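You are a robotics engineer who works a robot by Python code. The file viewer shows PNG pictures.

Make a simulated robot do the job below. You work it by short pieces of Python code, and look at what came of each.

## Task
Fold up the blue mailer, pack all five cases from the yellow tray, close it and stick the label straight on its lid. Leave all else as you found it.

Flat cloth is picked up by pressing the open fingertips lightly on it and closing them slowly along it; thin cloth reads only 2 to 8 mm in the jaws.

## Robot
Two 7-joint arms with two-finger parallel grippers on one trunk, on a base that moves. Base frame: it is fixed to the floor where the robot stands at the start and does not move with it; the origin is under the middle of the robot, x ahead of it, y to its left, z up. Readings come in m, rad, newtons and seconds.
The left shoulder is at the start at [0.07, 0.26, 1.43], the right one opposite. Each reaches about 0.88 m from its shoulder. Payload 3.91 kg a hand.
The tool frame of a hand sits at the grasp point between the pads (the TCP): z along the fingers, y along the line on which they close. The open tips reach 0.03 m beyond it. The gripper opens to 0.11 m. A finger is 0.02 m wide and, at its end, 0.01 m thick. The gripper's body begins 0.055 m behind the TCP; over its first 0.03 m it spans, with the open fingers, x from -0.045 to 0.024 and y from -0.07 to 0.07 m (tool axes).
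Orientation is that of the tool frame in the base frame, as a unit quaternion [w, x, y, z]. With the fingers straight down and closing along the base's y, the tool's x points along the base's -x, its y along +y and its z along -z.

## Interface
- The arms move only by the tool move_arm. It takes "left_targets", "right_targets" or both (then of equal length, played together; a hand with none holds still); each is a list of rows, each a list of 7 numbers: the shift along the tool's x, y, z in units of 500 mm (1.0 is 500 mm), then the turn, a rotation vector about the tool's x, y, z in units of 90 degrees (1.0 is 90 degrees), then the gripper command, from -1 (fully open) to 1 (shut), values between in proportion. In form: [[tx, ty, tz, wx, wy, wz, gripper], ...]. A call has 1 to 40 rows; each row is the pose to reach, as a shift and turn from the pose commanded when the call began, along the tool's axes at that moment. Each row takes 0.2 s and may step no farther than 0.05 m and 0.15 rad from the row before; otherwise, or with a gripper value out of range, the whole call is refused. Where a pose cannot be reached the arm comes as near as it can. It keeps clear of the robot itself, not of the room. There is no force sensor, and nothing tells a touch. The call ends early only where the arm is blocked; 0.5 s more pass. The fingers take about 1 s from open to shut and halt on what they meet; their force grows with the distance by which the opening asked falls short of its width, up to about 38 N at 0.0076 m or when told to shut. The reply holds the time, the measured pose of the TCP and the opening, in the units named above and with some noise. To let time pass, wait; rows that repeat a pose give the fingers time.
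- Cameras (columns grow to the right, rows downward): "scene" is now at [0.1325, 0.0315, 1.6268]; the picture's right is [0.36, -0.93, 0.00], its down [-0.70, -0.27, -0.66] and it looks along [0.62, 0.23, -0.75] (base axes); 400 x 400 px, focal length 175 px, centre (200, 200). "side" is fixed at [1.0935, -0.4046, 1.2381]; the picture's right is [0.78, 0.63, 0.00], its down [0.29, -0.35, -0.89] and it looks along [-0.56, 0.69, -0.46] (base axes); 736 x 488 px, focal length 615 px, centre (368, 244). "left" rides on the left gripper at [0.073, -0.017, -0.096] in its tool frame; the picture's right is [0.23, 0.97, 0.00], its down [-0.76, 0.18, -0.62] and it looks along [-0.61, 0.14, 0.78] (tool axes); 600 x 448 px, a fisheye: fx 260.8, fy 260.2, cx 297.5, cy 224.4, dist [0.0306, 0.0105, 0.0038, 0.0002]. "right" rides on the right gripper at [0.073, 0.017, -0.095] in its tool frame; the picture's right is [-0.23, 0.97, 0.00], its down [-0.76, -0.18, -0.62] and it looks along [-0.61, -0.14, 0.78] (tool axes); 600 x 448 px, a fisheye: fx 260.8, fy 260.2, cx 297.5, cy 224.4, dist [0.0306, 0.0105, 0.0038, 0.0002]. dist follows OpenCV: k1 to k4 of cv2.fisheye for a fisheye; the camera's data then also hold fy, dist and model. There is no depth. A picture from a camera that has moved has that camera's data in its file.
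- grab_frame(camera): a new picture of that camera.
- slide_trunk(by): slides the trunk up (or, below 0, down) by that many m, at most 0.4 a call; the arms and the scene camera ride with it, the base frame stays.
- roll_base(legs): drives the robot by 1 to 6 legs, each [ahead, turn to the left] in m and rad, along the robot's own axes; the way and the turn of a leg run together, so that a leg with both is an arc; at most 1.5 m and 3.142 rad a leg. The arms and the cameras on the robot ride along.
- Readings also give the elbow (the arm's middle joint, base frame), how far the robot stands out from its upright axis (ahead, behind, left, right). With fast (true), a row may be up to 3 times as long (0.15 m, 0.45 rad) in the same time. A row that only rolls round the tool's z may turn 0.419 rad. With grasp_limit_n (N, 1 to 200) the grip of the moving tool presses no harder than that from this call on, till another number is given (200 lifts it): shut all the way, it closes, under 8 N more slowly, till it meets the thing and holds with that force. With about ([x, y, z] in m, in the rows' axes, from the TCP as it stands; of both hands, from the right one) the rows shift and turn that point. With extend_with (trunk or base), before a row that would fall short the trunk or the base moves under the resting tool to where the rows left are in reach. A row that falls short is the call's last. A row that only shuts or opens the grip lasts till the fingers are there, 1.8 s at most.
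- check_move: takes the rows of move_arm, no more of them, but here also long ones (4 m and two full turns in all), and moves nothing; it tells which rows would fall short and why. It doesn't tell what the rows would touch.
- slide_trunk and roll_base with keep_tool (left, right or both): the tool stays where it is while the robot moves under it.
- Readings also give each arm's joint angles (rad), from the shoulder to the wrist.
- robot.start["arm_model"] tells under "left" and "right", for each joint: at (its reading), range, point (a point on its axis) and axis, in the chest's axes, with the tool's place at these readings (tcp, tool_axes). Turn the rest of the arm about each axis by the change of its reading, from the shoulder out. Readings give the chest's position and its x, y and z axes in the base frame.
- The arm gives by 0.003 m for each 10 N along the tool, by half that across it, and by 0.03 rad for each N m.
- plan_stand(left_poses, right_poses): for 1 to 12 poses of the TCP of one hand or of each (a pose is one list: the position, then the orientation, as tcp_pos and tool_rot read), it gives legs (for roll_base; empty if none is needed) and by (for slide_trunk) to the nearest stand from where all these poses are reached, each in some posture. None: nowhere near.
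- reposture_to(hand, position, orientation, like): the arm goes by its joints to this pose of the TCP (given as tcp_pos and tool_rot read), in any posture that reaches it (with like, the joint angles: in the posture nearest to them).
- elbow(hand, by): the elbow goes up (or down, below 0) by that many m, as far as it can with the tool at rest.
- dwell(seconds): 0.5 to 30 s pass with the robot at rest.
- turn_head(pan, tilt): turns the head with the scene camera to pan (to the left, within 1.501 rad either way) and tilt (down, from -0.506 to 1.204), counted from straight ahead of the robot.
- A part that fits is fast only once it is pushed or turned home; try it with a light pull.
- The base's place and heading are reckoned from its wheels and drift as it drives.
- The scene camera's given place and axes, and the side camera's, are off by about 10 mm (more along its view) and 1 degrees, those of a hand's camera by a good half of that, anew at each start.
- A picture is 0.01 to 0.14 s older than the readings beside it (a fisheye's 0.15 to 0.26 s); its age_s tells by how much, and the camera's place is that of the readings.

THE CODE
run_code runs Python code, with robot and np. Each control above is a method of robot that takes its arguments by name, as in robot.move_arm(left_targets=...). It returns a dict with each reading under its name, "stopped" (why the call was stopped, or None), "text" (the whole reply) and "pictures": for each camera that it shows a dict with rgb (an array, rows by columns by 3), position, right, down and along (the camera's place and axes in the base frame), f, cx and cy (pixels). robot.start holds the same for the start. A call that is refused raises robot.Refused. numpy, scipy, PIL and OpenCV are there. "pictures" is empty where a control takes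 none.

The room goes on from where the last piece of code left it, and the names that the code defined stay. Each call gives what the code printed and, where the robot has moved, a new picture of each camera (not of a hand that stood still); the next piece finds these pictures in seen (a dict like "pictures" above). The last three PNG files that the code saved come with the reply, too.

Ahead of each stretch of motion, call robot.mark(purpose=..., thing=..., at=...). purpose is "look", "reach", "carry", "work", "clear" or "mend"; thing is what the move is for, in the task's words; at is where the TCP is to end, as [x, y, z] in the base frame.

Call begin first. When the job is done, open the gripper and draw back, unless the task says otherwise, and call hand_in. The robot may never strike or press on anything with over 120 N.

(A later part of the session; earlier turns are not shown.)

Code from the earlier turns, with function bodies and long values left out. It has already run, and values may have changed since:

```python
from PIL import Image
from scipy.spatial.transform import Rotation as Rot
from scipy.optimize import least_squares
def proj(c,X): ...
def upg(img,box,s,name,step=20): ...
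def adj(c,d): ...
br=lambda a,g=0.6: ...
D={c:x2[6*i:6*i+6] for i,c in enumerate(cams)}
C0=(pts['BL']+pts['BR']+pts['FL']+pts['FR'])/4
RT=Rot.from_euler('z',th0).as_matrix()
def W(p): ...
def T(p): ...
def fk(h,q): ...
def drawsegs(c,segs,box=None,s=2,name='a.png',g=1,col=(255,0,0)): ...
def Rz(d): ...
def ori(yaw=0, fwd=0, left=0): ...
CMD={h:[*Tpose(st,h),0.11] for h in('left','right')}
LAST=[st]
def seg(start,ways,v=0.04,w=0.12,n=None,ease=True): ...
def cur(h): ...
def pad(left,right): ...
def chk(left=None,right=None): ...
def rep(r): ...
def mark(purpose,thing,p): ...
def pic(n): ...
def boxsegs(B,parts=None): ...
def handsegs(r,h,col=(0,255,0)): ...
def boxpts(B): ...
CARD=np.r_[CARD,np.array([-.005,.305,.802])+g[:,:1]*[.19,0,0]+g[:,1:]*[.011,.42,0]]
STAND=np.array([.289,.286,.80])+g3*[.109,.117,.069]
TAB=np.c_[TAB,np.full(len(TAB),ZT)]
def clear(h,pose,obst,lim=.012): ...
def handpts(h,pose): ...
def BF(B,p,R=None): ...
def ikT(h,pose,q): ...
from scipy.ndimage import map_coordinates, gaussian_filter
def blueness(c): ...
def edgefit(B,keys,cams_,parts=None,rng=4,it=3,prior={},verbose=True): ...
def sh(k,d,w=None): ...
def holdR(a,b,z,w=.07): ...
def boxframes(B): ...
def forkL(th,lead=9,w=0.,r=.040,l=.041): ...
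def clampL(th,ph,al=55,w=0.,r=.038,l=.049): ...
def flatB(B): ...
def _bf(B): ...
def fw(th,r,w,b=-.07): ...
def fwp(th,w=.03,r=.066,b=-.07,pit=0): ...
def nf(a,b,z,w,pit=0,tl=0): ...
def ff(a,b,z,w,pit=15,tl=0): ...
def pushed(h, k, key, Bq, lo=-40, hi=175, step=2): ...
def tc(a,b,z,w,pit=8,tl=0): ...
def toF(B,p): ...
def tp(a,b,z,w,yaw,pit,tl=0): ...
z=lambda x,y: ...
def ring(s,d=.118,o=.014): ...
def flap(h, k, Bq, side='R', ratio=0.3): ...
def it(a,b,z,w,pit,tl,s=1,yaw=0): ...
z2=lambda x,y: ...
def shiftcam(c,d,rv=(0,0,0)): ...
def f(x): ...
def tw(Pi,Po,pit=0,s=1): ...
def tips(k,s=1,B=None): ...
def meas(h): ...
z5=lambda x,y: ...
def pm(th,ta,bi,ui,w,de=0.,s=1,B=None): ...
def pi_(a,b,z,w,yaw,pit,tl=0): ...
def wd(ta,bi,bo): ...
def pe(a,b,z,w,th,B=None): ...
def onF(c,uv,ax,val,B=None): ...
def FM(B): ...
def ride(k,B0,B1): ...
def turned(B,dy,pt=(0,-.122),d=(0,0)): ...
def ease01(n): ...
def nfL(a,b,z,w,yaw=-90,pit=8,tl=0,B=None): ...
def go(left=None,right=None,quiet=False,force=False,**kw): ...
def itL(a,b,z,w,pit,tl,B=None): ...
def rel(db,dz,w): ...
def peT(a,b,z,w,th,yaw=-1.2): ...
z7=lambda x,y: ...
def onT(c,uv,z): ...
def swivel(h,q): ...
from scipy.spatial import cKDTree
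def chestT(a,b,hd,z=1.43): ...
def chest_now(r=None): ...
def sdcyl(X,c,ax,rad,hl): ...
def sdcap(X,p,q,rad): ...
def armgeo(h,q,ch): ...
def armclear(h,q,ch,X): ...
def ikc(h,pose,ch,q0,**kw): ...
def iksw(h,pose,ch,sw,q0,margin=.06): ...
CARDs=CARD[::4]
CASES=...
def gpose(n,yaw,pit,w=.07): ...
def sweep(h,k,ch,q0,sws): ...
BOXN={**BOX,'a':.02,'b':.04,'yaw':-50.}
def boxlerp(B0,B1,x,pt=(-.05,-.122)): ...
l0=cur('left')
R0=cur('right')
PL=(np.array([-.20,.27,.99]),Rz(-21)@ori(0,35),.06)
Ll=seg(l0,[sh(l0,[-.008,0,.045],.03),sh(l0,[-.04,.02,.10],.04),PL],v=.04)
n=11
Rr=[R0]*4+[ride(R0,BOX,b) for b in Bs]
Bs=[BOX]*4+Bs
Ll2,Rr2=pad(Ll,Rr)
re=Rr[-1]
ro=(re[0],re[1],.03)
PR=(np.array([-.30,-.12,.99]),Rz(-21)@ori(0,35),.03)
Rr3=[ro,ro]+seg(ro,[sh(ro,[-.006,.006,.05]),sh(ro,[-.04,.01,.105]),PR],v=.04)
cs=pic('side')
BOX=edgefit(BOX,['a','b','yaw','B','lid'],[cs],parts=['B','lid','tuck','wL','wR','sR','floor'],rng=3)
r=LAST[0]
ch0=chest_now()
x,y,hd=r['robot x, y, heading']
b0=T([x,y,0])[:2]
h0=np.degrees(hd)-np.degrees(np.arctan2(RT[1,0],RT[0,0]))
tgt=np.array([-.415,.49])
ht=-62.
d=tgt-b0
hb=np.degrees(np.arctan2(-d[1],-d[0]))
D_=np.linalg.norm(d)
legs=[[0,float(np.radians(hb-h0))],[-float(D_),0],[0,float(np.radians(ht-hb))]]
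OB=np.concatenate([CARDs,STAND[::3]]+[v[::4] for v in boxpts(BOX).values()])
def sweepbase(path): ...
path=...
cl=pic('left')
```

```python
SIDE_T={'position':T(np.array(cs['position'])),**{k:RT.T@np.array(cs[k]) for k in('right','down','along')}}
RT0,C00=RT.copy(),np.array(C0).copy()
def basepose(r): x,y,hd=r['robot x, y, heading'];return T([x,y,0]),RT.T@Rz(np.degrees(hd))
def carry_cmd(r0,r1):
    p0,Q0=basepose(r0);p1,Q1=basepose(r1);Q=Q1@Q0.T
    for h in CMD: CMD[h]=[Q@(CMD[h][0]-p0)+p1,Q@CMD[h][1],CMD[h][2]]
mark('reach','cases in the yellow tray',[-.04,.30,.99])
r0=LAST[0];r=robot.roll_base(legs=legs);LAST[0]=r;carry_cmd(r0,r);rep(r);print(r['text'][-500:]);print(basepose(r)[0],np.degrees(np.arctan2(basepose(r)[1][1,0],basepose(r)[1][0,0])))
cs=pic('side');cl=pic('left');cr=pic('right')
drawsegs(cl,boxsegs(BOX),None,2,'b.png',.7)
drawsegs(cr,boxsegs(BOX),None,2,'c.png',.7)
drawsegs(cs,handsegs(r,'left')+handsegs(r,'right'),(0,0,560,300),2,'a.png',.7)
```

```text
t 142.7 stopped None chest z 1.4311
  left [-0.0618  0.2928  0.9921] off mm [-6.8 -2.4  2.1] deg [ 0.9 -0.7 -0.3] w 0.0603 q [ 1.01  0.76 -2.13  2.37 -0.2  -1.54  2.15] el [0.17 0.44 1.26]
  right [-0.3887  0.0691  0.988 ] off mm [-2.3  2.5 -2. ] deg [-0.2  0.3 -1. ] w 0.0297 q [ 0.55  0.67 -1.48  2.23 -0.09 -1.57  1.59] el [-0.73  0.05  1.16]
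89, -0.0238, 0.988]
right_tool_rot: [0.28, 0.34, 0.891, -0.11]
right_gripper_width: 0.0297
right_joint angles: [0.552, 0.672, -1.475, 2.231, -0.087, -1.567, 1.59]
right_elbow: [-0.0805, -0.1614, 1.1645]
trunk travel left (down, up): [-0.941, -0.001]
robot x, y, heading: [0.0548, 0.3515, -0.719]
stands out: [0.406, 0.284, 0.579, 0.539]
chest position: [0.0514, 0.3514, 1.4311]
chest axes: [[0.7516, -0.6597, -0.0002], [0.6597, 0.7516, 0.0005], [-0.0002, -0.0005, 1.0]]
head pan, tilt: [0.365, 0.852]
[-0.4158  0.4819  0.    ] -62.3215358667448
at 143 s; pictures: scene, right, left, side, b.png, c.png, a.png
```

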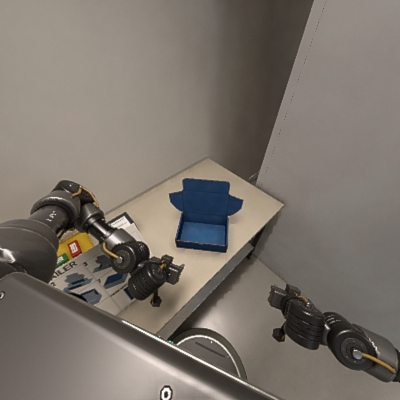

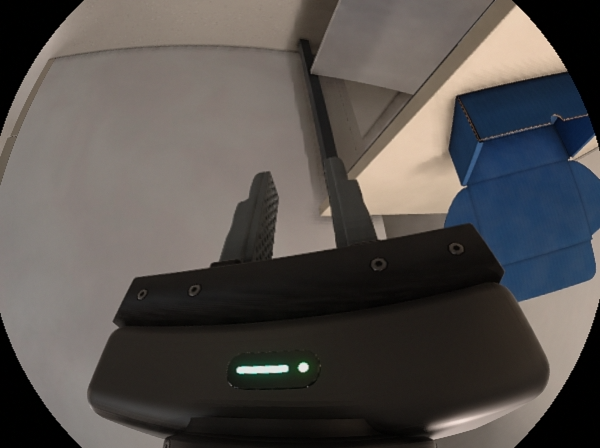

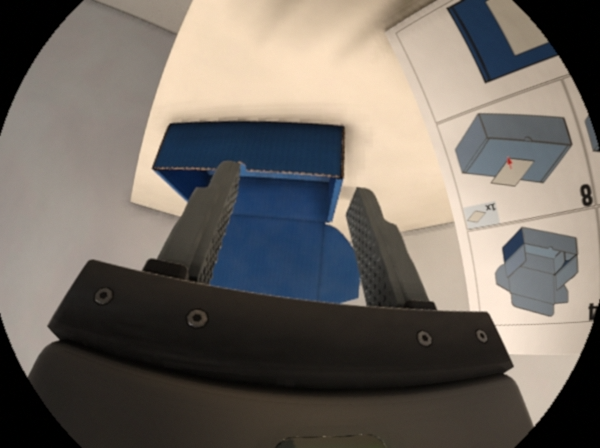

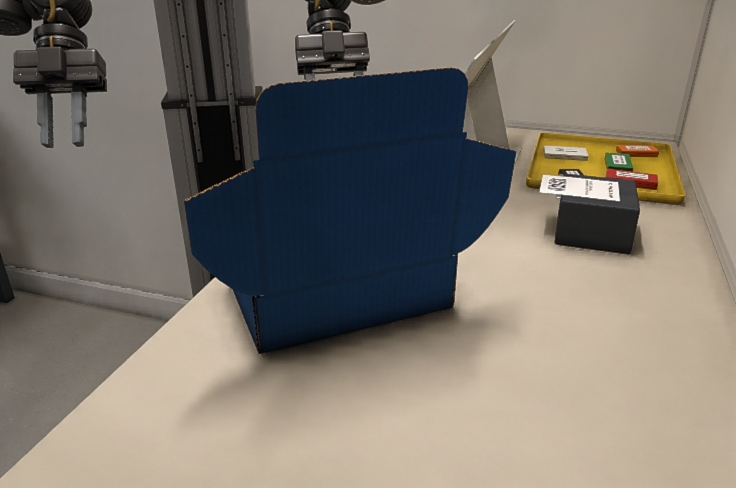

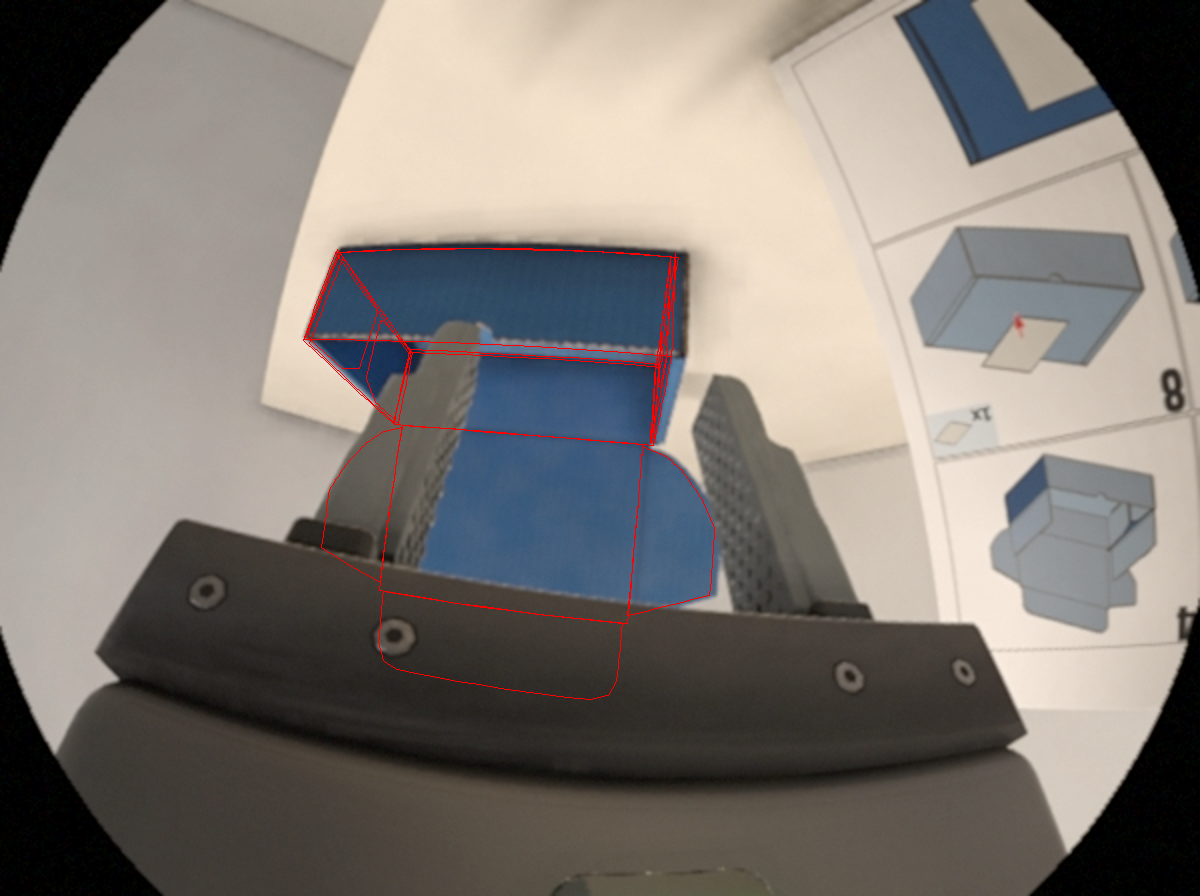

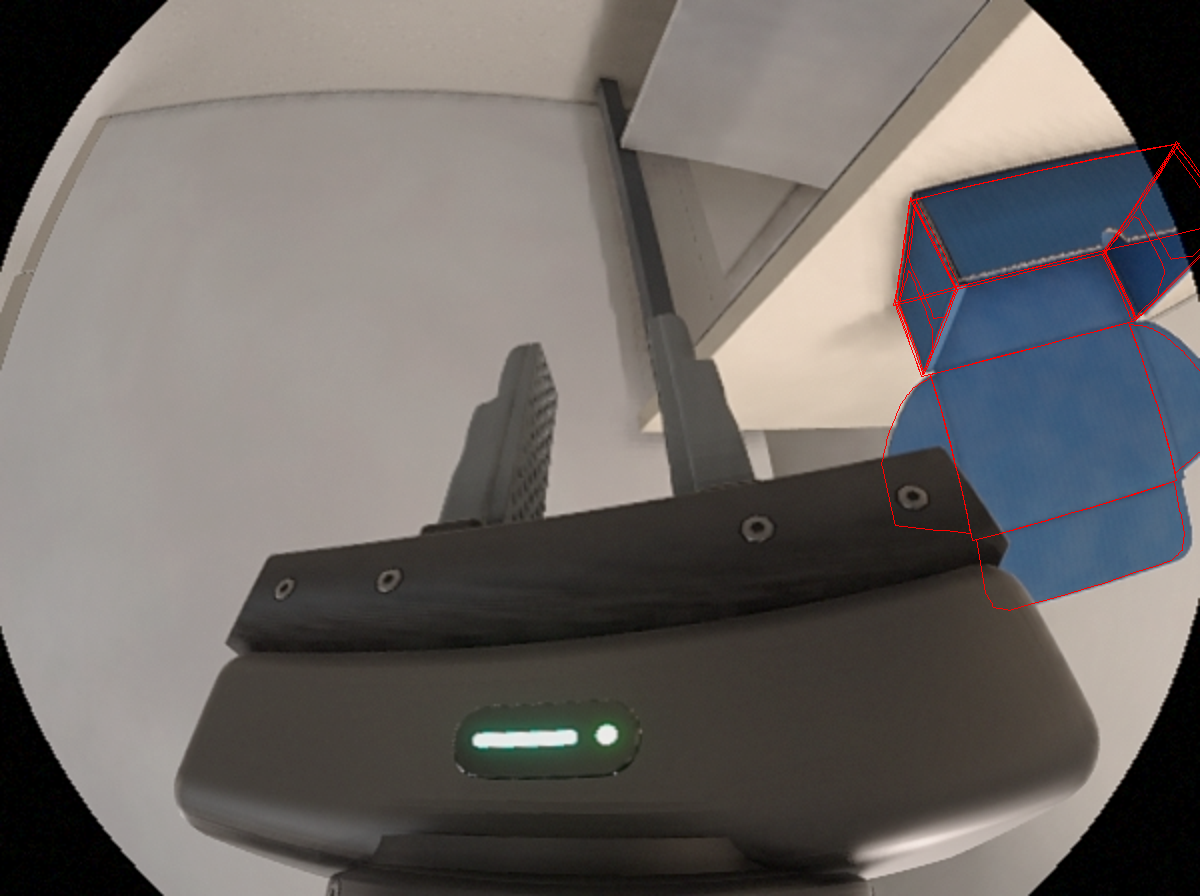

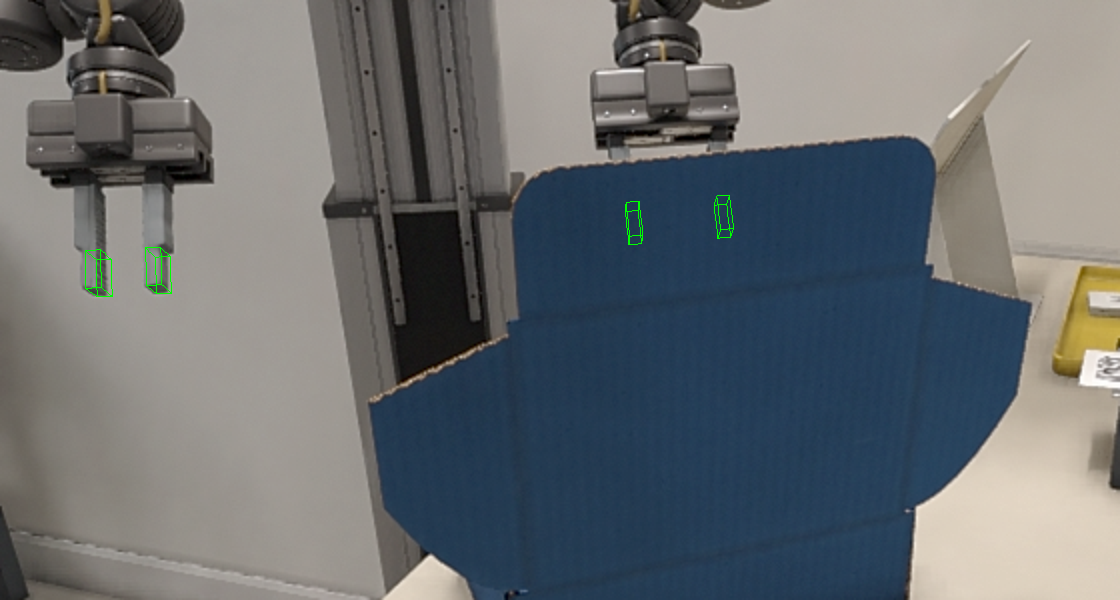

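```python
ALLP=['B','lid','tuck','wL','wR','sR','sL','floor','F']
Bs_=edgefit(BOX,['a','b','yaw','B','lid','sR','z'],[cs],parts=ALLP,rng=4,prior={'z':.002})
Bl_=edgefit(BOX,['a','b','yaw','sL','sR'],[cl],parts=ALLP,rng=7)
Br_=edgefit(BOX,['a','b','yaw','sR'],[cr],parts=ALLP,rng=6)
Bb_=edgefit(Bl_,['a','b','yaw','sL','sR','B','lid'],[cl,cr],parts=ALLP,rng=4)
drawsegs(cl,boxsegs(Bb_),(130,100,400,320),4.5,'b.png',.7)
print(LAST[0]['left_joint angles'],swivel('left',np.array(LAST[0]['left_joint angles'])))
```

```text
{'a': 0.0275, 'b': 0.0415, 'yaw': -49.391, 'B': 85.1699, 'lid': -0.2332, 'sR': 121.9679, 'z': 0.8022} n 266 med 0.37
{'a': 0.0327, 'b': 0.0492, 'yaw': -49.1188, 'sL': 92.4328, 'sR': 87.3945} n 222 med 0.23
{'a': 0.0261, 'b': 0.0478, 'yaw': -49.2155, 'sR': 90.5443} n 208 med 0.13
{'a': 0.0286, 'b': 0.0466, 'yaw': -49.8618, 'sL': 88.9362, 'sR': 91.4143, 'B': 88.3908, 'lid': -3.5348} n 422 med 0.4
[1.007, 0.757, -2.129, 2.365, -0.197, -1.541, 2.152] (np.float64(103.84168272091895), np.float64(0.3242905625807103))
at 143 s; pictures: b.png
```

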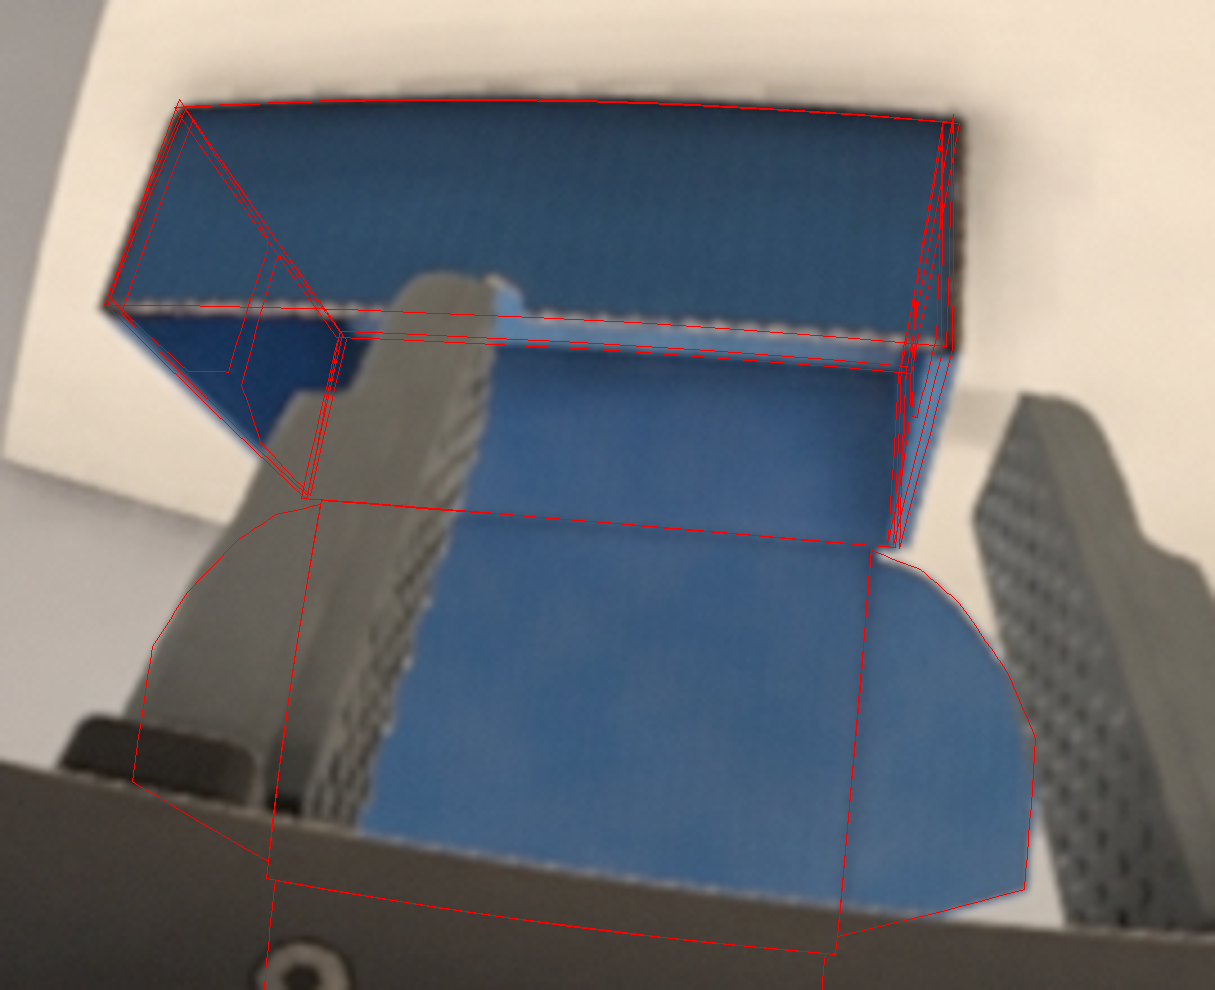

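```python
DRIFT=np.array([.003,.007,0.])
def cam(p,name):
    c=adj(p,D[name])
    if name=='side': c=dict(c);c['position']=np.array(c['position'])+RT@DRIFT
    return c
CARD=CARD+DRIFT;CARDs=CARD[::3];STAND=STAND+DRIFT;TAB=TAB+DRIFT
CASES={k:(v[0]+.003,v[1]+.007,*v[2:]) for k,v in CASES.items()}
BOX={**BOX,'a':.031,'b':.048,'yaw':-49.3,'B':85.5,'lid':-.8}
def P_(a,b,z,yaw,pit,w): return (np.array([a,b,z],float),Rz(yaw)@ori(0,pit),w)
def predict(h,L,q=None,obst=None,lim=.04,hold=None):
    ch=chest_now();q=np.array(LAST[0][h+'_joint angles']) if q is None else q;o=[]
    obst=obst or {'card':CARDs,'stand':STAND[::2],'box':np.concatenate([v[::2] for v in boxpts(BOX).values()])}
    X=np.concatenate(list(obst.values()))
    for k in L:
        if hold is None: q,e=ikc(h,k,ch,q)
        else: q,e=iksw(h,k,ch,hold,q)
        d=armclear(h,q,ch,X);print(np.round(k[0],3),'sw %.0f'%swivel(h,q)[0],d[1],'%.0f'%(d[0]*1000),'ERR %.3f'%e if e>.002 else '',np.round(q,1),clear(h,k,obst,lim))
    return q
V=[P_(.05,.21,.975,-48,18,.065),P_(.18,.185,.96,-38,6,.07),P_(.30,.27,.955,-24,2,.07),P_(.335,.46,.95,-8,0,.075),P_(.30,.675,.93,6,0,.08)]
LT=seg(cur('left'),V,v=.048,w=.13)
q=predict('left',LT);_=chk(LT)
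```

```text
[-0.04   0.277  0.988] sw 90 el 86  [ 0.7  0.9 -1.9  2.3  0.5 -1.4  1.3] []
[-0.009  0.245  0.983] sw 53 el 43  [ 0.2  0.6 -1.1  2.2  1.2 -1.6  0.1] []
[0.029 0.219 0.978] sw 40 el 50  [ 0.2  0.5 -0.8  2.   1.3 -1.7 -0.2] []
[0.072 0.203 0.972] sw 31 el 57  [ 0.3  0.4 -0.6  1.8  1.3 -1.8 -0.4] []
[0.117 0.192 0.966] sw 23 el 64  [ 0.3  0.3 -0.4  1.6  1.3 -1.9 -0.5] []
[0.163 0.186 0.961] sw 13 el 69  [ 0.4  0.2 -0.3  1.4  1.2 -1.8 -0.6] []
[0.209 0.191 0.959] sw 4 fore 58  [ 0.5  0.2 -0.1  1.2  1.2 -1.8 -0.7] []
[0.25  0.214 0.957] sw -2 fore 42  [ 0.5  0.2  0.1  1.1  1.1 -1.7 -0.7] []
[0.284 0.246 0.956] sw -5 fore 33  [ 0.6  0.3  0.2  1.1  1.1 -1.7 -0.7] []
[0.306 0.287 0.954] sw -5 fore 30  [ 0.5  0.3  0.2  1.1  1.1 -1.7 -0.7] []
[0.319 0.332 0.953] sw -2 fore 27  [ 0.5  0.4  0.3  1.1  1.1 -1.8 -0.8] []
[0.328 0.378 0.952] sw 0 fore 23  [ 0.4  0.4  0.4  1.1  1.1 -1.8 -0.8] []
[0.334 0.424 0.951] sw 3 fore 20  [ 0.4  0.5  0.4  1.1  1.1 -1.8 -0.8] []
[0.335 0.471 0.95 ] sw 4 fore 17  [ 0.3  0.5  0.5  1.2  1.2 -1.8 -0.8] []
[0.333 0.518 0.947] sw 6 fore 12  [ 0.2  0.5  0.6  1.2  1.2 -1.9 -0.9] []
[0.327 0.564 0.943] sw 6 fore 9  [ 0.2  0.5  0.7  1.2  1.2 -1.9 -0.9] []
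[0.319 0.61  0.938] sw 6 fore 5  [ 0.1  0.5  0.8  1.2  1.2 -1.8 -1. ] []
[0.307 0.655 0.933] sw 5 fore 1  [ 0.1  0.5  1.   1.2  1.2 -1.8 -1. ] []
[0.3   0.675 0.93 ] sw 4 fore 2  [ 0.   0.5  1.   1.2  1.2 -1.8 -1. ] []
check: every row is in reach
at 143 s; pictures: scene, side
```

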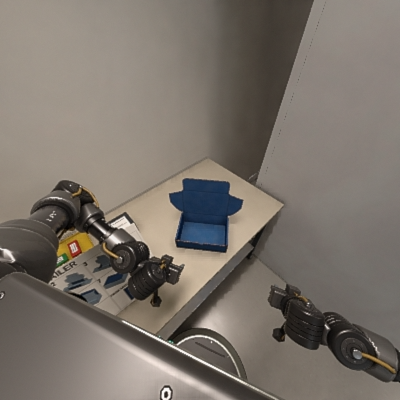

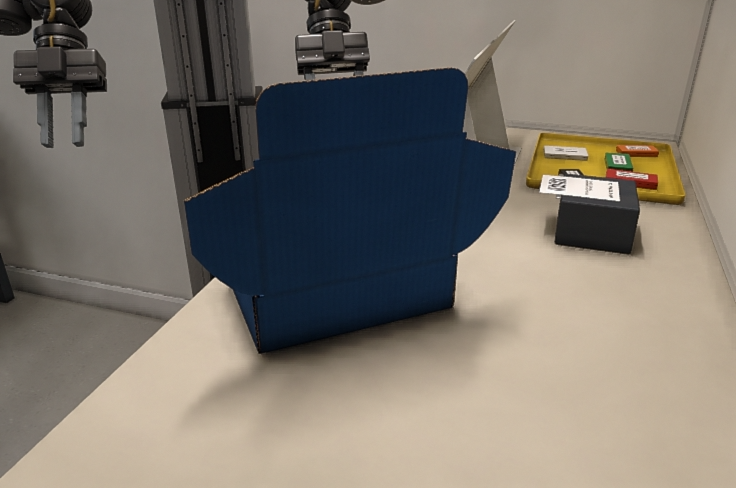

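```python
ch=chest_now()
def Tfk(h,q,ch=None):
    ch=ch or chest_now();t,Q,_,_=fk(h,q);return ch[1]@t+ch[0],ch[1]@Q
def jointpath(h,q0,q1,w,n=10,lim=.05):
    obst={'card':CARDs,'stand':STAND[::2],'box':np.concatenate([v[::2] for v in boxpts(BOX).values()])};X=np.concatenate(list(obst.values()))
    for t in np.linspace(0,1,n+1):
        q=q0+(q1-q0)*t;p,R=Tfk(h,q);d=armclear(h,q,chest_now(),X);print(np.round(p,3),np.round(R[:,2],2),d[1],'%.0f'%(d[0]*1000),clear(h,(p,R,w),obst,lim))
q0=np.array(LAST[0]['left_joint angles'])
K1=P_(.20,.20,.98,-36,4,.06)
q1,e=iksw('left',K1,ch,125,[.9,.7,-1.6,1.3,-1.1,-.3,2.2]);print(np.round(q1,2),e,swivel('left',q1))
jointpath('left',q0,q1,.06)
LT=seg(K1,V[2:],v=.048,w=.13)
q=predict('left',LT,q1)
kk=gpose('white',7,0);LD=seg(LT[-1],[kk],v=.04);q=predict('left',LD,q)
```

```text
[ 1.38  0.8  -1.94  1.4  -1.01 -0.11  2.64] 4.940558330989536e-10 (np.float64(124.99998813042902), np.float64(0.5471637787825042))
[-0.063  0.293  0.993] [ 0.28 -0.49 -0.82] el 119 []
[-0.047  0.269  0.976] [ 0.26 -0.5  -0.83] el 129 []
[-0.026  0.248  0.961] [ 0.24 -0.49 -0.84] j5 112 []
[-0.001  0.23   0.948] [ 0.23 -0.47 -0.86] j5 94 []
[0.028 0.216 0.94 ] [ 0.22 -0.42 -0.88] j5 78 ['card:body 43', 'box:f+ 42', 'box:f- 50']
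[0.058 0.205 0.935] [ 0.21 -0.37 -0.91] j6 71 ['card:body 37', 'card:body2 39', 'box:f+ 37', 'box:f- 31']
[0.09  0.198 0.935] [ 0.2  -0.31 -0.93] j6 51 ['card:body 42', 'card:body2 37', 'card:neck 42', 'card:wrist 45', 'box:f- 24', 'box:F- 49']
[0.121 0.194 0.939] [ 0.18 -0.24 -0.95] j6 43 ['card:body2 41', 'card:neck 40', 'card:wrist 30', 'box:f- 28']
[0.151 0.194 0.948] [ 0.16 -0.17 -0.97] j6 46 ['card:body2 49', 'card:neck 42', 'card:wrist 23', 'card:cam 48', 'box:f- 43']
[0.178 0.196 0.962] [ 0.11 -0.1  -0.99] j6 62 ['card:wrist 40', 'card:cam 49']
[0.2  0.2  0.98] [ 0.06 -0.04 -1.  ] j6 88 []
[0.222 0.209 0.974] sw 127 j6 89  [ 1.4  0.8 -1.9  1.3 -1.  -0.1  2.6] []
[0.261 0.23  0.964] sw 130 j6 97  [ 1.3  0.8 -2.   1.2 -1.   0.   2.6] ['card:cam 34']
[0.294 0.259 0.956] sw 133 j6 113  [ 1.3  0.9 -2.   1.1 -0.9  0.1  2.5] []
[0.311 0.301 0.954] sw 134 j6 126  [ 1.3  1.  -2.   1.1 -0.9  0.1  2.5] []
[0.322 0.345 0.953] sw 135 j6 133  [ 1.3  1.  -2.   1.2 -0.9  0.1  2.6] []
[0.33  0.389 0.952] sw 136 j6 139  [ 1.3  1.1 -2.   1.2 -0.9  0.1  2.6] []
[0.334 0.434 0.951] sw 138 j6 140  [ 1.2  1.2 -2.   1.2 -0.9  0.1  2.6] []
[0.335 0.479 0.949] sw 140 j6 138  [ 1.2  1.3 -2.   1.3 -0.8  0.1  2.6] []
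[0.332 0.524 0.946] sw 143 j6 132  [ 1.1  1.4 -2.   1.3 -0.7  0.1  2.6] []
[0.327 0.569 0.942] sw 147 j6 123  [ 1.1  1.5 -2.   1.3 -0.7  0.1  2.6] []
[0.318 0.613 0.938] sw 152 j6 112  [ 1.   1.5 -2.   1.4 -0.6  0.1  2.6] []
[0.306 0.656 0.932] sw 158 j6 98  [ 1.   1.6 -2.1  1.4 -0.4  0.2  2.7] []
[0.3   0.675 0.93 ] sw 161 j6 91  [ 0.9  1.6 -2.1  1.4 -0.4  0.2  2.7] []
[0.298 0.681 0.913] sw 165 j6 84  [ 0.9  1.5 -2.2  1.3 -0.3  0.2  2.7] []
[0.295 0.691 0.881] sw 173 j5 74  [ 0.8  1.4 -2.2  1.2 -0.1  0.2  2.8] []
[0.292 0.701 0.85 ] sw 179 j5 55  [ 0.6  1.3 -2.2  1.1 -0.   0.3  2.9] []
[0.29  0.706 0.836] sw -178 j5 47  [ 0.6  1.3 -2.2  1.1  0.   0.3  2.9] []
at 143 s; pictures: none, as the robot has not moved
```

```python
K1=P_(.115,.165,1.02,-44,5,.06)
q1,e=iksw('left',K1,ch,120,q1);print(np.round(q1,2),e,swivel('left',q1))
jointpath('left',q0,q1,.06,n=8)
def quatW(R): x=Rot.from_matrix(RT@R).as_quat();return [float(x[3]),*map(float,x[:3])]
def repo(h,k,q):
    r=robot.reposture_to(hand=h,position=[float(v) for v in W(k[0])],orientation=quatW(k[1]),like=[float(v) for v in q]);LAST[0]=r;CMD[h]=[k[0],k[1],CMD[h][2]];rep(r);print('sw',swivel(h,np.array(r[h+'_joint angles'])))
    if r['stopped']: print(r['text']);raise RuntimeError
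    return r
LT=seg(K1,[P_(.22,.195,.99,-34,3,.07)]+V[2:],v=.048,w=.13);q=predict('left',LT[:8],q1)
```

```text
[ 1.45  0.71 -1.91  1.62 -1.12 -0.2   2.8 ] 4.689393223255353e-11 (np.float64(119.99999911078179), np.float64(0.49990796041407254))
[-0.063  0.293  0.993] [ 0.28 -0.49 -0.82] el 119 []
[-0.052  0.261  0.98 ] [ 0.23 -0.52 -0.82] el 132 []
[-0.036  0.233  0.971] [ 0.19 -0.51 -0.84] j5 121 []
[-0.015  0.21   0.965] [ 0.16 -0.48 -0.86] j5 111 []
[0.01  0.192 0.963] [ 0.14 -0.42 -0.9 ] j6 113 []
[0.038 0.178 0.968] [ 0.13 -0.35 -0.93] j6 102 []
[0.066 0.169 0.978] [ 0.12 -0.26 -0.96] j6 102 []
[0.093 0.165 0.996] [ 0.1  -0.16 -0.98] j6 113 []
[0.115 0.165 1.02 ] [ 0.06 -0.06 -1.  ] j6 131 []
[0.139 0.168 1.014] sw 121 j6 117  [ 1.4  0.7 -1.9  1.6 -1.1 -0.2  2.7] []
[0.182 0.179 1.002] sw 124 j6 108  [ 1.4  0.8 -1.9  1.4 -1.1 -0.1  2.7] []
[0.223 0.197 0.989] sw 126 j6 108  [ 1.4  0.8 -1.9  1.3 -1.  -0.   2.6] []
[0.259 0.22  0.973] sw 130 j6 106  [ 1.4  0.8 -2.   1.2 -1.   0.   2.6] []
[0.29  0.252 0.959] sw 133 j6 111  [ 1.3  0.9 -2.   1.1 -0.9  0.1  2.5] []
[0.308 0.293 0.954] sw 134 j6 123  [ 1.3  0.9 -2.   1.1 -0.9  0.1  2.5] []
[0.32  0.338 0.953] sw 135 j6 131  [ 1.3  1.  -2.   1.2 -0.9  0.1  2.6] []
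[0.329 0.383 0.952] sw 136 j6 138  [ 1.3  1.1 -2.   1.2 -0.9  0.1  2.6] []
at 143 s; pictures: none, as the robot has not moved
```

```python
mark('reach','white case',V[-1][0])
r=repo('left',K1,q1)
LT=seg(cur('left'),[P_(.22,.195,.99,-34,3,.07)]+V[2:],v=.048,w=.13)
r=go(LT[:8]);q=np.array(r['left_joint angles']);print('sw',swivel('left',q),armclear('left',q,chest_now(),CARDs))
cl=pic('left');Image.fromarray(br(cl['rgb'],.8)).resize((1200,896),Image.BICUBIC).save('b.png');cl_lab=cl
```

```text
t 145.8 stopped None chest z 1.4318
  left [0.1152 0.1645 1.0218] off mm [ 0.2 -0.5  1.8] deg [-0.  -0.  -0.2] w 0.0603 q [ 1.44  0.71 -1.9   1.63 -1.14 -0.21  2.8 ] el [0.19 0.38 1.38]
  right [-0.3886  0.0694  0.9878] off mm [-2.3  2.8 -2.2] deg [-0.1  0.2 -1.2] w 0.0297 q [ 0.56  0.67 -1.48  2.22 -0.09 -1.56  1.6 ] el [-0.73  0.05  1.17]
sw (np.float64(119.28649822419932), np.float64(0.49786647671785056))
t 149.3 stopped None chest z 1.4286
  left [0.3279 0.3827 0.9547] off mm [-0.8 -0.2  2.8] deg [-0.  -0.1 -0.2] w 0.0716 q [ 1.26  1.13 -1.95  1.23 -0.9   0.08  2.56] el [0.22 0.54 1.36]
  right [-0.3887  0.0692  0.9879] off mm [-2.3  2.6 -2.1] deg [-0.1  0.2 -1.2] w 0.0297 q [ 0.55  0.67 -1.46  2.24 -0.08 -1.57  1.58] el [-0.73  0.06  1.16]
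sw (np.float64(134.9511641907204), np.float64(0.5802365657828763)) (np.float64(0.13872040565090205), 'j6')
at 149 s; pictures: scene, left, side, b.png
```

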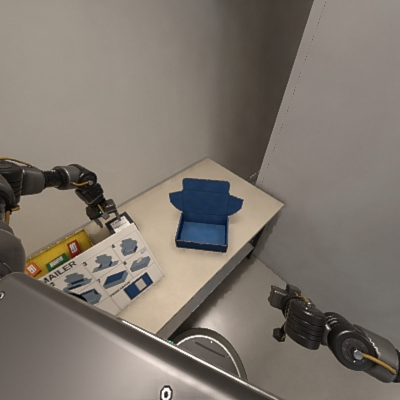

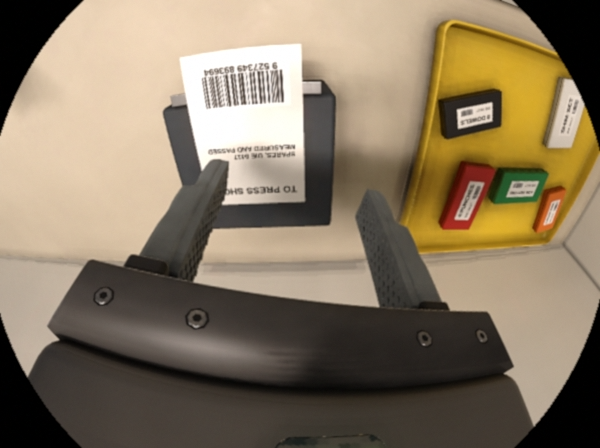

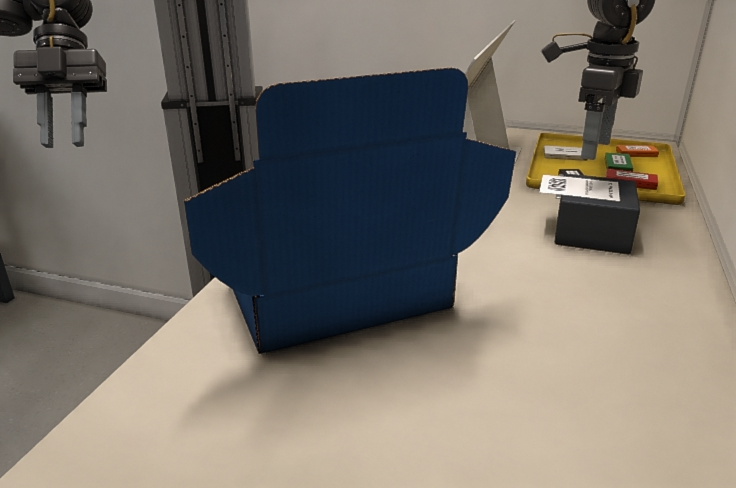

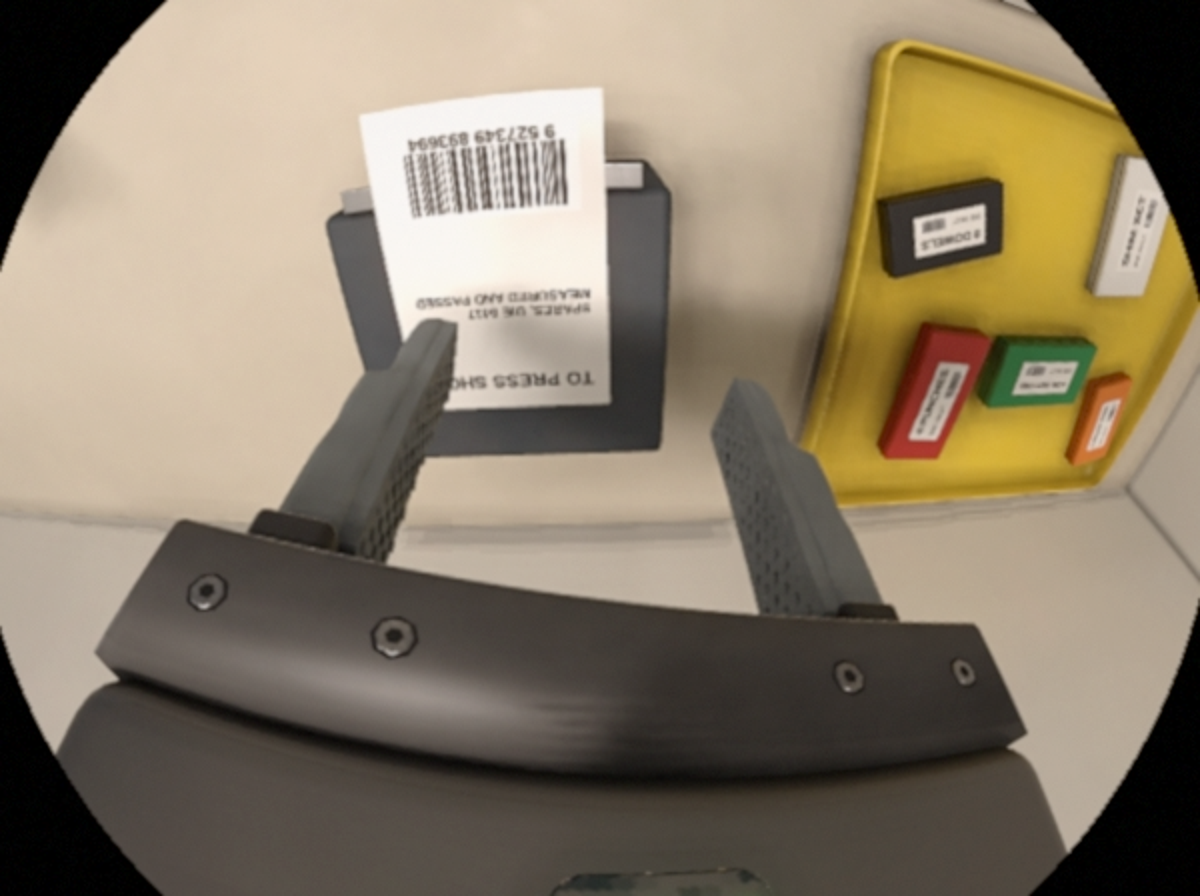

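```python
cs_lab=pic('side');r_lab=LAST[0]
drawsegs(cs_lab,handsegs(r_lab,'left'),(560,90,640,170),10,'a.png',.7)
r=go(LT[8:13]);q=np.array(r['left_joint angles']);print('sw',swivel('left',q),armclear('left',q,chest_now(),CARDs))
cl=pic('left');cs=pic('side');cl_t=cl
upg(br(cl['rgb'],.8),(100,0,560,300),2.8,'b.png')
drawsegs(cs,handsegs(r,'left'),(540,70,640,170),8,'c.png',.7)
```

```text
t 151.6 stopped None chest z 1.4324
  left [0.3191 0.6118 0.9396] off mm [0.7 0.5 1.9] deg [0. 0. 0.] w 0.0778 q [ 0.97  1.52 -1.97  1.37 -0.58  0.14  2.63] el [0.19 0.69 1.39]
  right [-0.3884  0.0694  0.9877] off mm [-2.   2.8 -2.3] deg [-0.1  0.2 -1.2] w 0.0297 q [ 0.56  0.67 -1.48  2.22 -0.1  -1.56  1.61] el [-0.72  0.05  1.16]
sw (np.float64(150.98572125367505), np.float64(0.5661925723114312)) (np.float64(0.11376102948067114), 'j6')
at 152 s; pictures: scene, left, side, a.png, b.png, c.png
```

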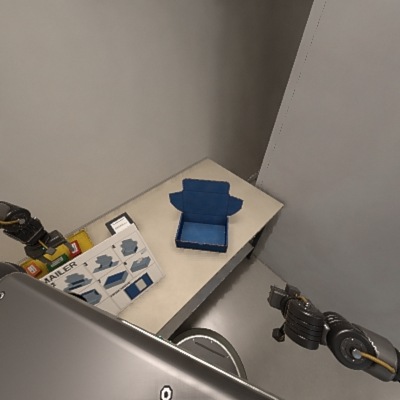

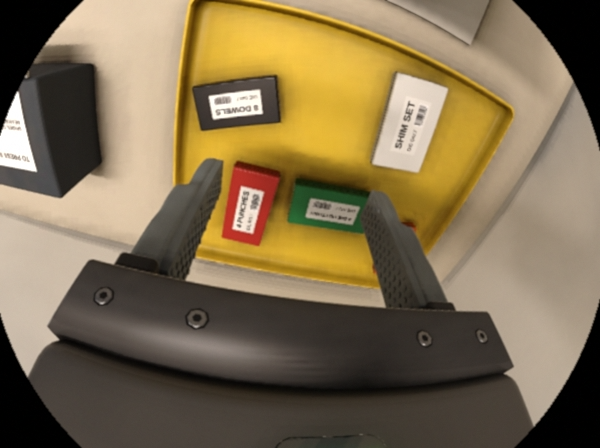

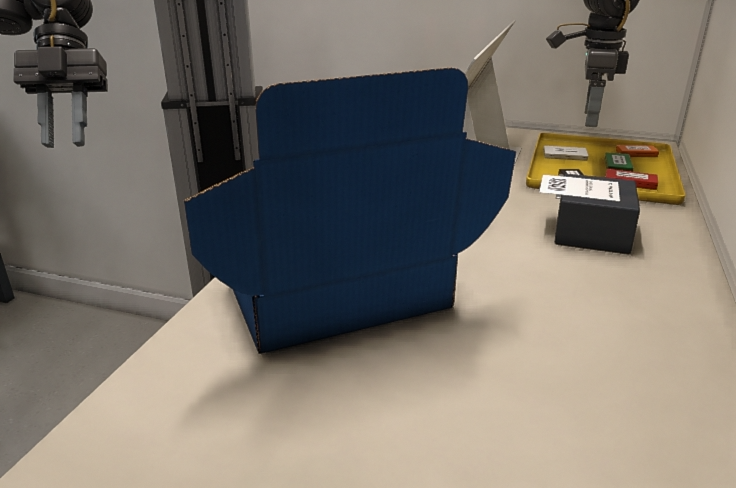

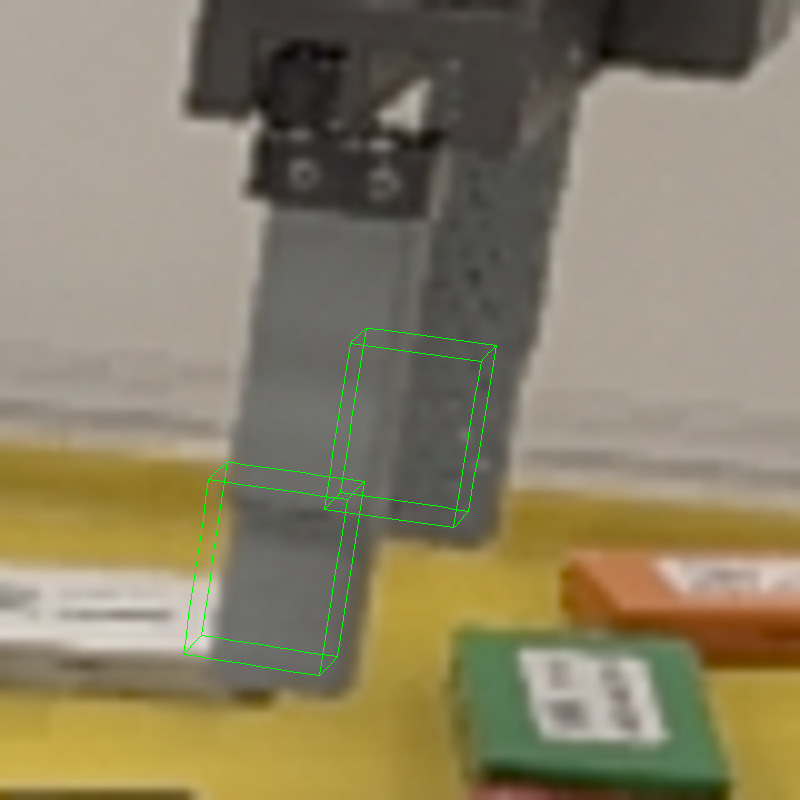

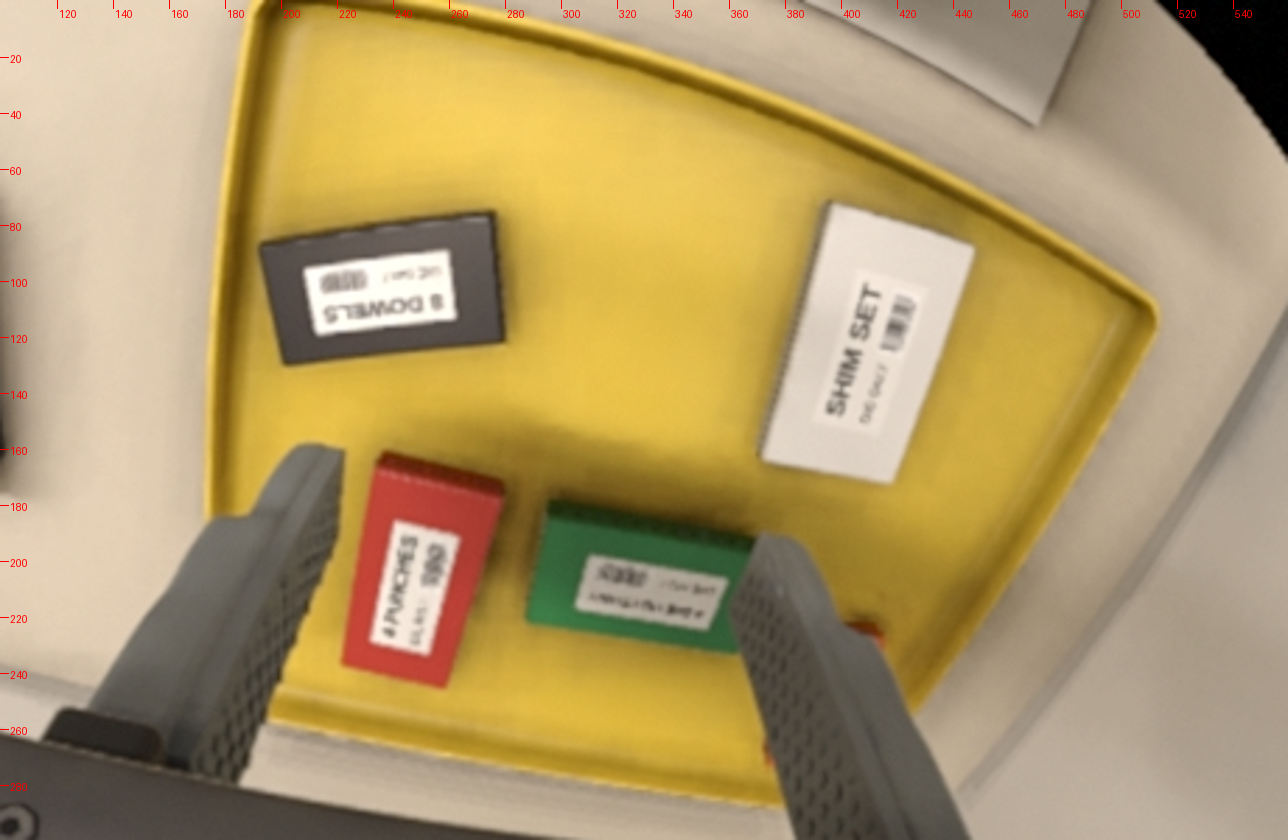

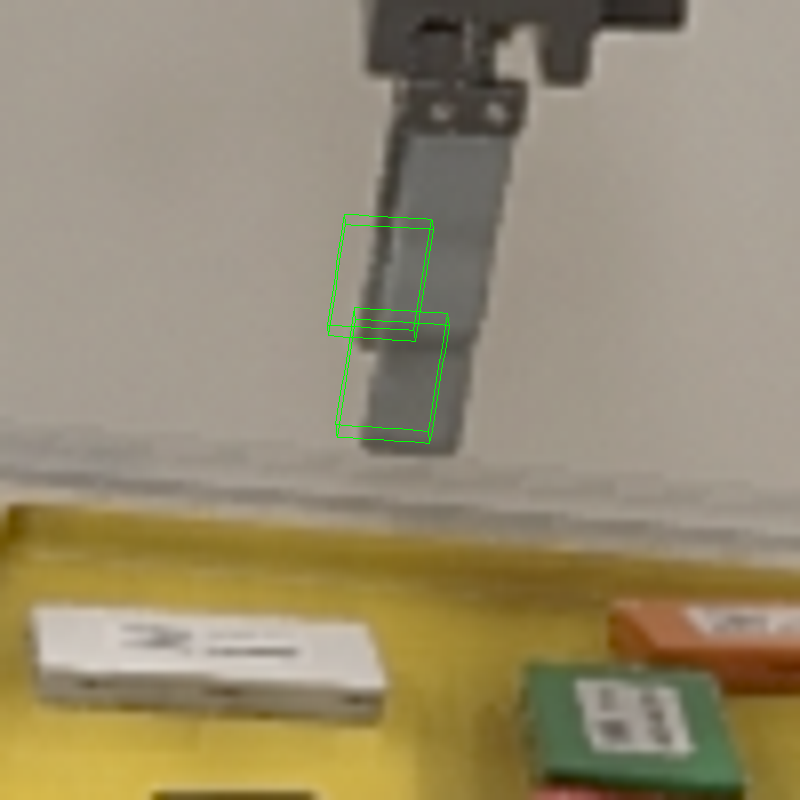

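```python
from scipy.spatial import ConvexHull
def cub(x):
    a,b,yw,L,Wd,z0,z1=x;return np.array([Rz(yw)@[sa*L/2,sb*Wd/2,0]+[a,b,zz] for zz in(z1,z0) for sa,sb in((-1,-1),(-1,1),(1,1),(1,-1))])
def cubsegs(x,col=(0,255,255)):
    P=W(cub(x));return [(P[i],P[j],col) for i,j in[(0,1),(1,2),(2,3),(3,0),(0,4),(1,5),(2,6),(3,7)]]
def fingermask(c,uv):
    px=c['rgb'][np.clip(uv[:,1].round().astype(int),0,c['rgb'].shape[0]-1),np.clip(uv[:,0].round().astype(int),0,c['rgb'].shape[1]-1)].astype(float)
    return (px[:,0]>px[:,2]+45)&(px[:,1]>px[:,2]+35)&(px[:,0]<px[:,1]*1.45)     # yellow tray
def cubfit(x0,cams_,free=range(7),rng=5,it=4,prior={},bg=fingermask):
    x=np.array(x0,float);free=list(free)
    for itn in range(it):
        ob=[]
        for c in cams_:
            P=cub(x);uv=proj(c,W(P));hv=ConvexHull(uv).vertices;f=c['rgb'].astype(float)
            for i,j in zip(hv,np.roll(hv,-1)):
                n_=int(np.linalg.norm(uv[i]-uv[j])/3)
                if n_<3: continue
                t=np.linspace(.12,.88,n_);pt=lambda P,tt:proj(c,W(P[i]+tt[:,None]*(P[j]-P[i])))
                u=pt(P,t);d=pt(P,t+.01)-u;nn=np.c_[d[:,1],-d[:,0]];nn/=np.linalg.norm(nn,axis=1)[:,None];nn*=np.sign(((u-uv.mean(0))*nn).sum(1))[:,None]
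                s=np.arange(-rng,rng+.01,.25);X=u[:,None]+s[None,:,None]*nn[:,None]
                pr=np.stack([map_coordinates(f[...,k],[X[...,1],X[...,0]],order=1,mode='nearest') for k in range(3)],-1)
                g=np.linalg.norm(np.diff(gaussian_filter(pr,(0,2,0)),axis=1),axis=2);dd=s[g.argmax(1)]+.125
                m=u+dd[:,None]*nn;ok=(np.abs(dd)<rng-.5)&bg(c,m+3*nn)&~bg(c,m-2.5*nn)
                if ok.sum(): ob.append((c,i,j,t[ok],m[ok],nn[ok]))
        def f_(v):
            y=x.copy();y[free]=v;P=cub(y)
            return np.concatenate([((proj(c,W(P[i]+t[:,None]*(P[j]-P[i])))-m)*nn).sum(1) for c,i,j,t,m,nn in ob]+[[(y[k]-x0[k])/sd for k,sd in prior.items()]])
        s=least_squares(f_,x[free],x_scale=np.array([.001,.001,1,.001,.001,.001,.001])[free],loss='soft_l1',f_scale=.5);x[free]=s.x;rng=max(3,rng-1)
    print(np.round(x,4).tolist(),'n',len(s.fun),'med',round(np.median(np.abs(s.fun)),2));return x
z28=lambda x,y:(100+x/2.8-.5,y/2.8-.5)
def from4(c,uvs,zt):
    X=np.array([onT(c,u,zt) for u in uvs]);e1=(X[3]-X[0]+X[2]-X[1])/2;e2=(X[1]-X[0]+X[2]-X[3])/2
    return [*X.mean(0)[:2],np.degrees(np.arctan2(e1[1],e1[0])),np.linalg.norm(e1),np.linalg.norm(e2),.805,zt]
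G={'white':from4(cl_t,[z28(*p) for p in((832,203),(975,247),(892,484),(762,459))],.816),
'black':from4(cl_t,[z28(*p) for p in((261,244),(494,212),(505,342),(285,365))],.818),
'red':from4(cl_t,[z28(*p) for p in((379,466),(499,496),(446,687),(343,664))],.819),
'green':from4(cl_lab,[z2(*p) for p in((1008,345),(1096,347),(1072,403),(988,406))],.818),
'orange':from4(cl_lab,[z2(*p) for p in((1098,381),(1132,376),(1104,455),(1073,464))],.816)}
for n in G:
    print(n,np.round(G[n],3).tolist());G[n]=cubfit(G[n],[cl_t,cl_lab],prior={5:.005,6:.005})
sg=sum([cubsegs(G[n]) for n in G],[])
drawsegs(cl_t,sg,(170,50,470,290),4,'b.png',.8);drawsegs(cl_lab,sg,(420,60,600,250),5,'c.png',.8);drawsegs(cs,sg,(520,120,700,215),7,'a.png',.8)
```

```text
white [0.283, 0.704, 7.534, 0.085, 0.049, 0.805, 0.816]
[0.2836, 0.7073, 7.394, 0.0851, 0.0435, 0.7991, 0.8155] n 139 med 0.13
black [0.305, 0.557, 17.848, 0.038, 0.068, 0.805, 0.818]
[0.3061, 0.5566, 18.2312, 0.0393, 0.0693, 0.8069, 0.8168] n 145 med 0.14
red [0.407, 0.584, -2.027, 0.088, 0.041, 0.805, 0.819]
[0.4079, 0.5836, -2.1367, 0.0884, 0.0431, 0.8043, 0.8191] n 115 med 0.14
green [0.387, 0.666, 5.067, 0.044, 0.082, 0.805, 0.818]
[0.3871, 0.6791, 3.3044, 0.0457, 0.1075, 0.8046, 0.8168] n 101 med 0.17
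orange [0.424, 0.759, 17.73, 0.079, 0.038, 0.805, 0.816]
[0.4266, 0.7603, 19.9555, 0.0826, 0.0463, 0.8087, 0.8148] n 58 med 0.62
at 152 s; pictures: b.png, c.png, a.png
```

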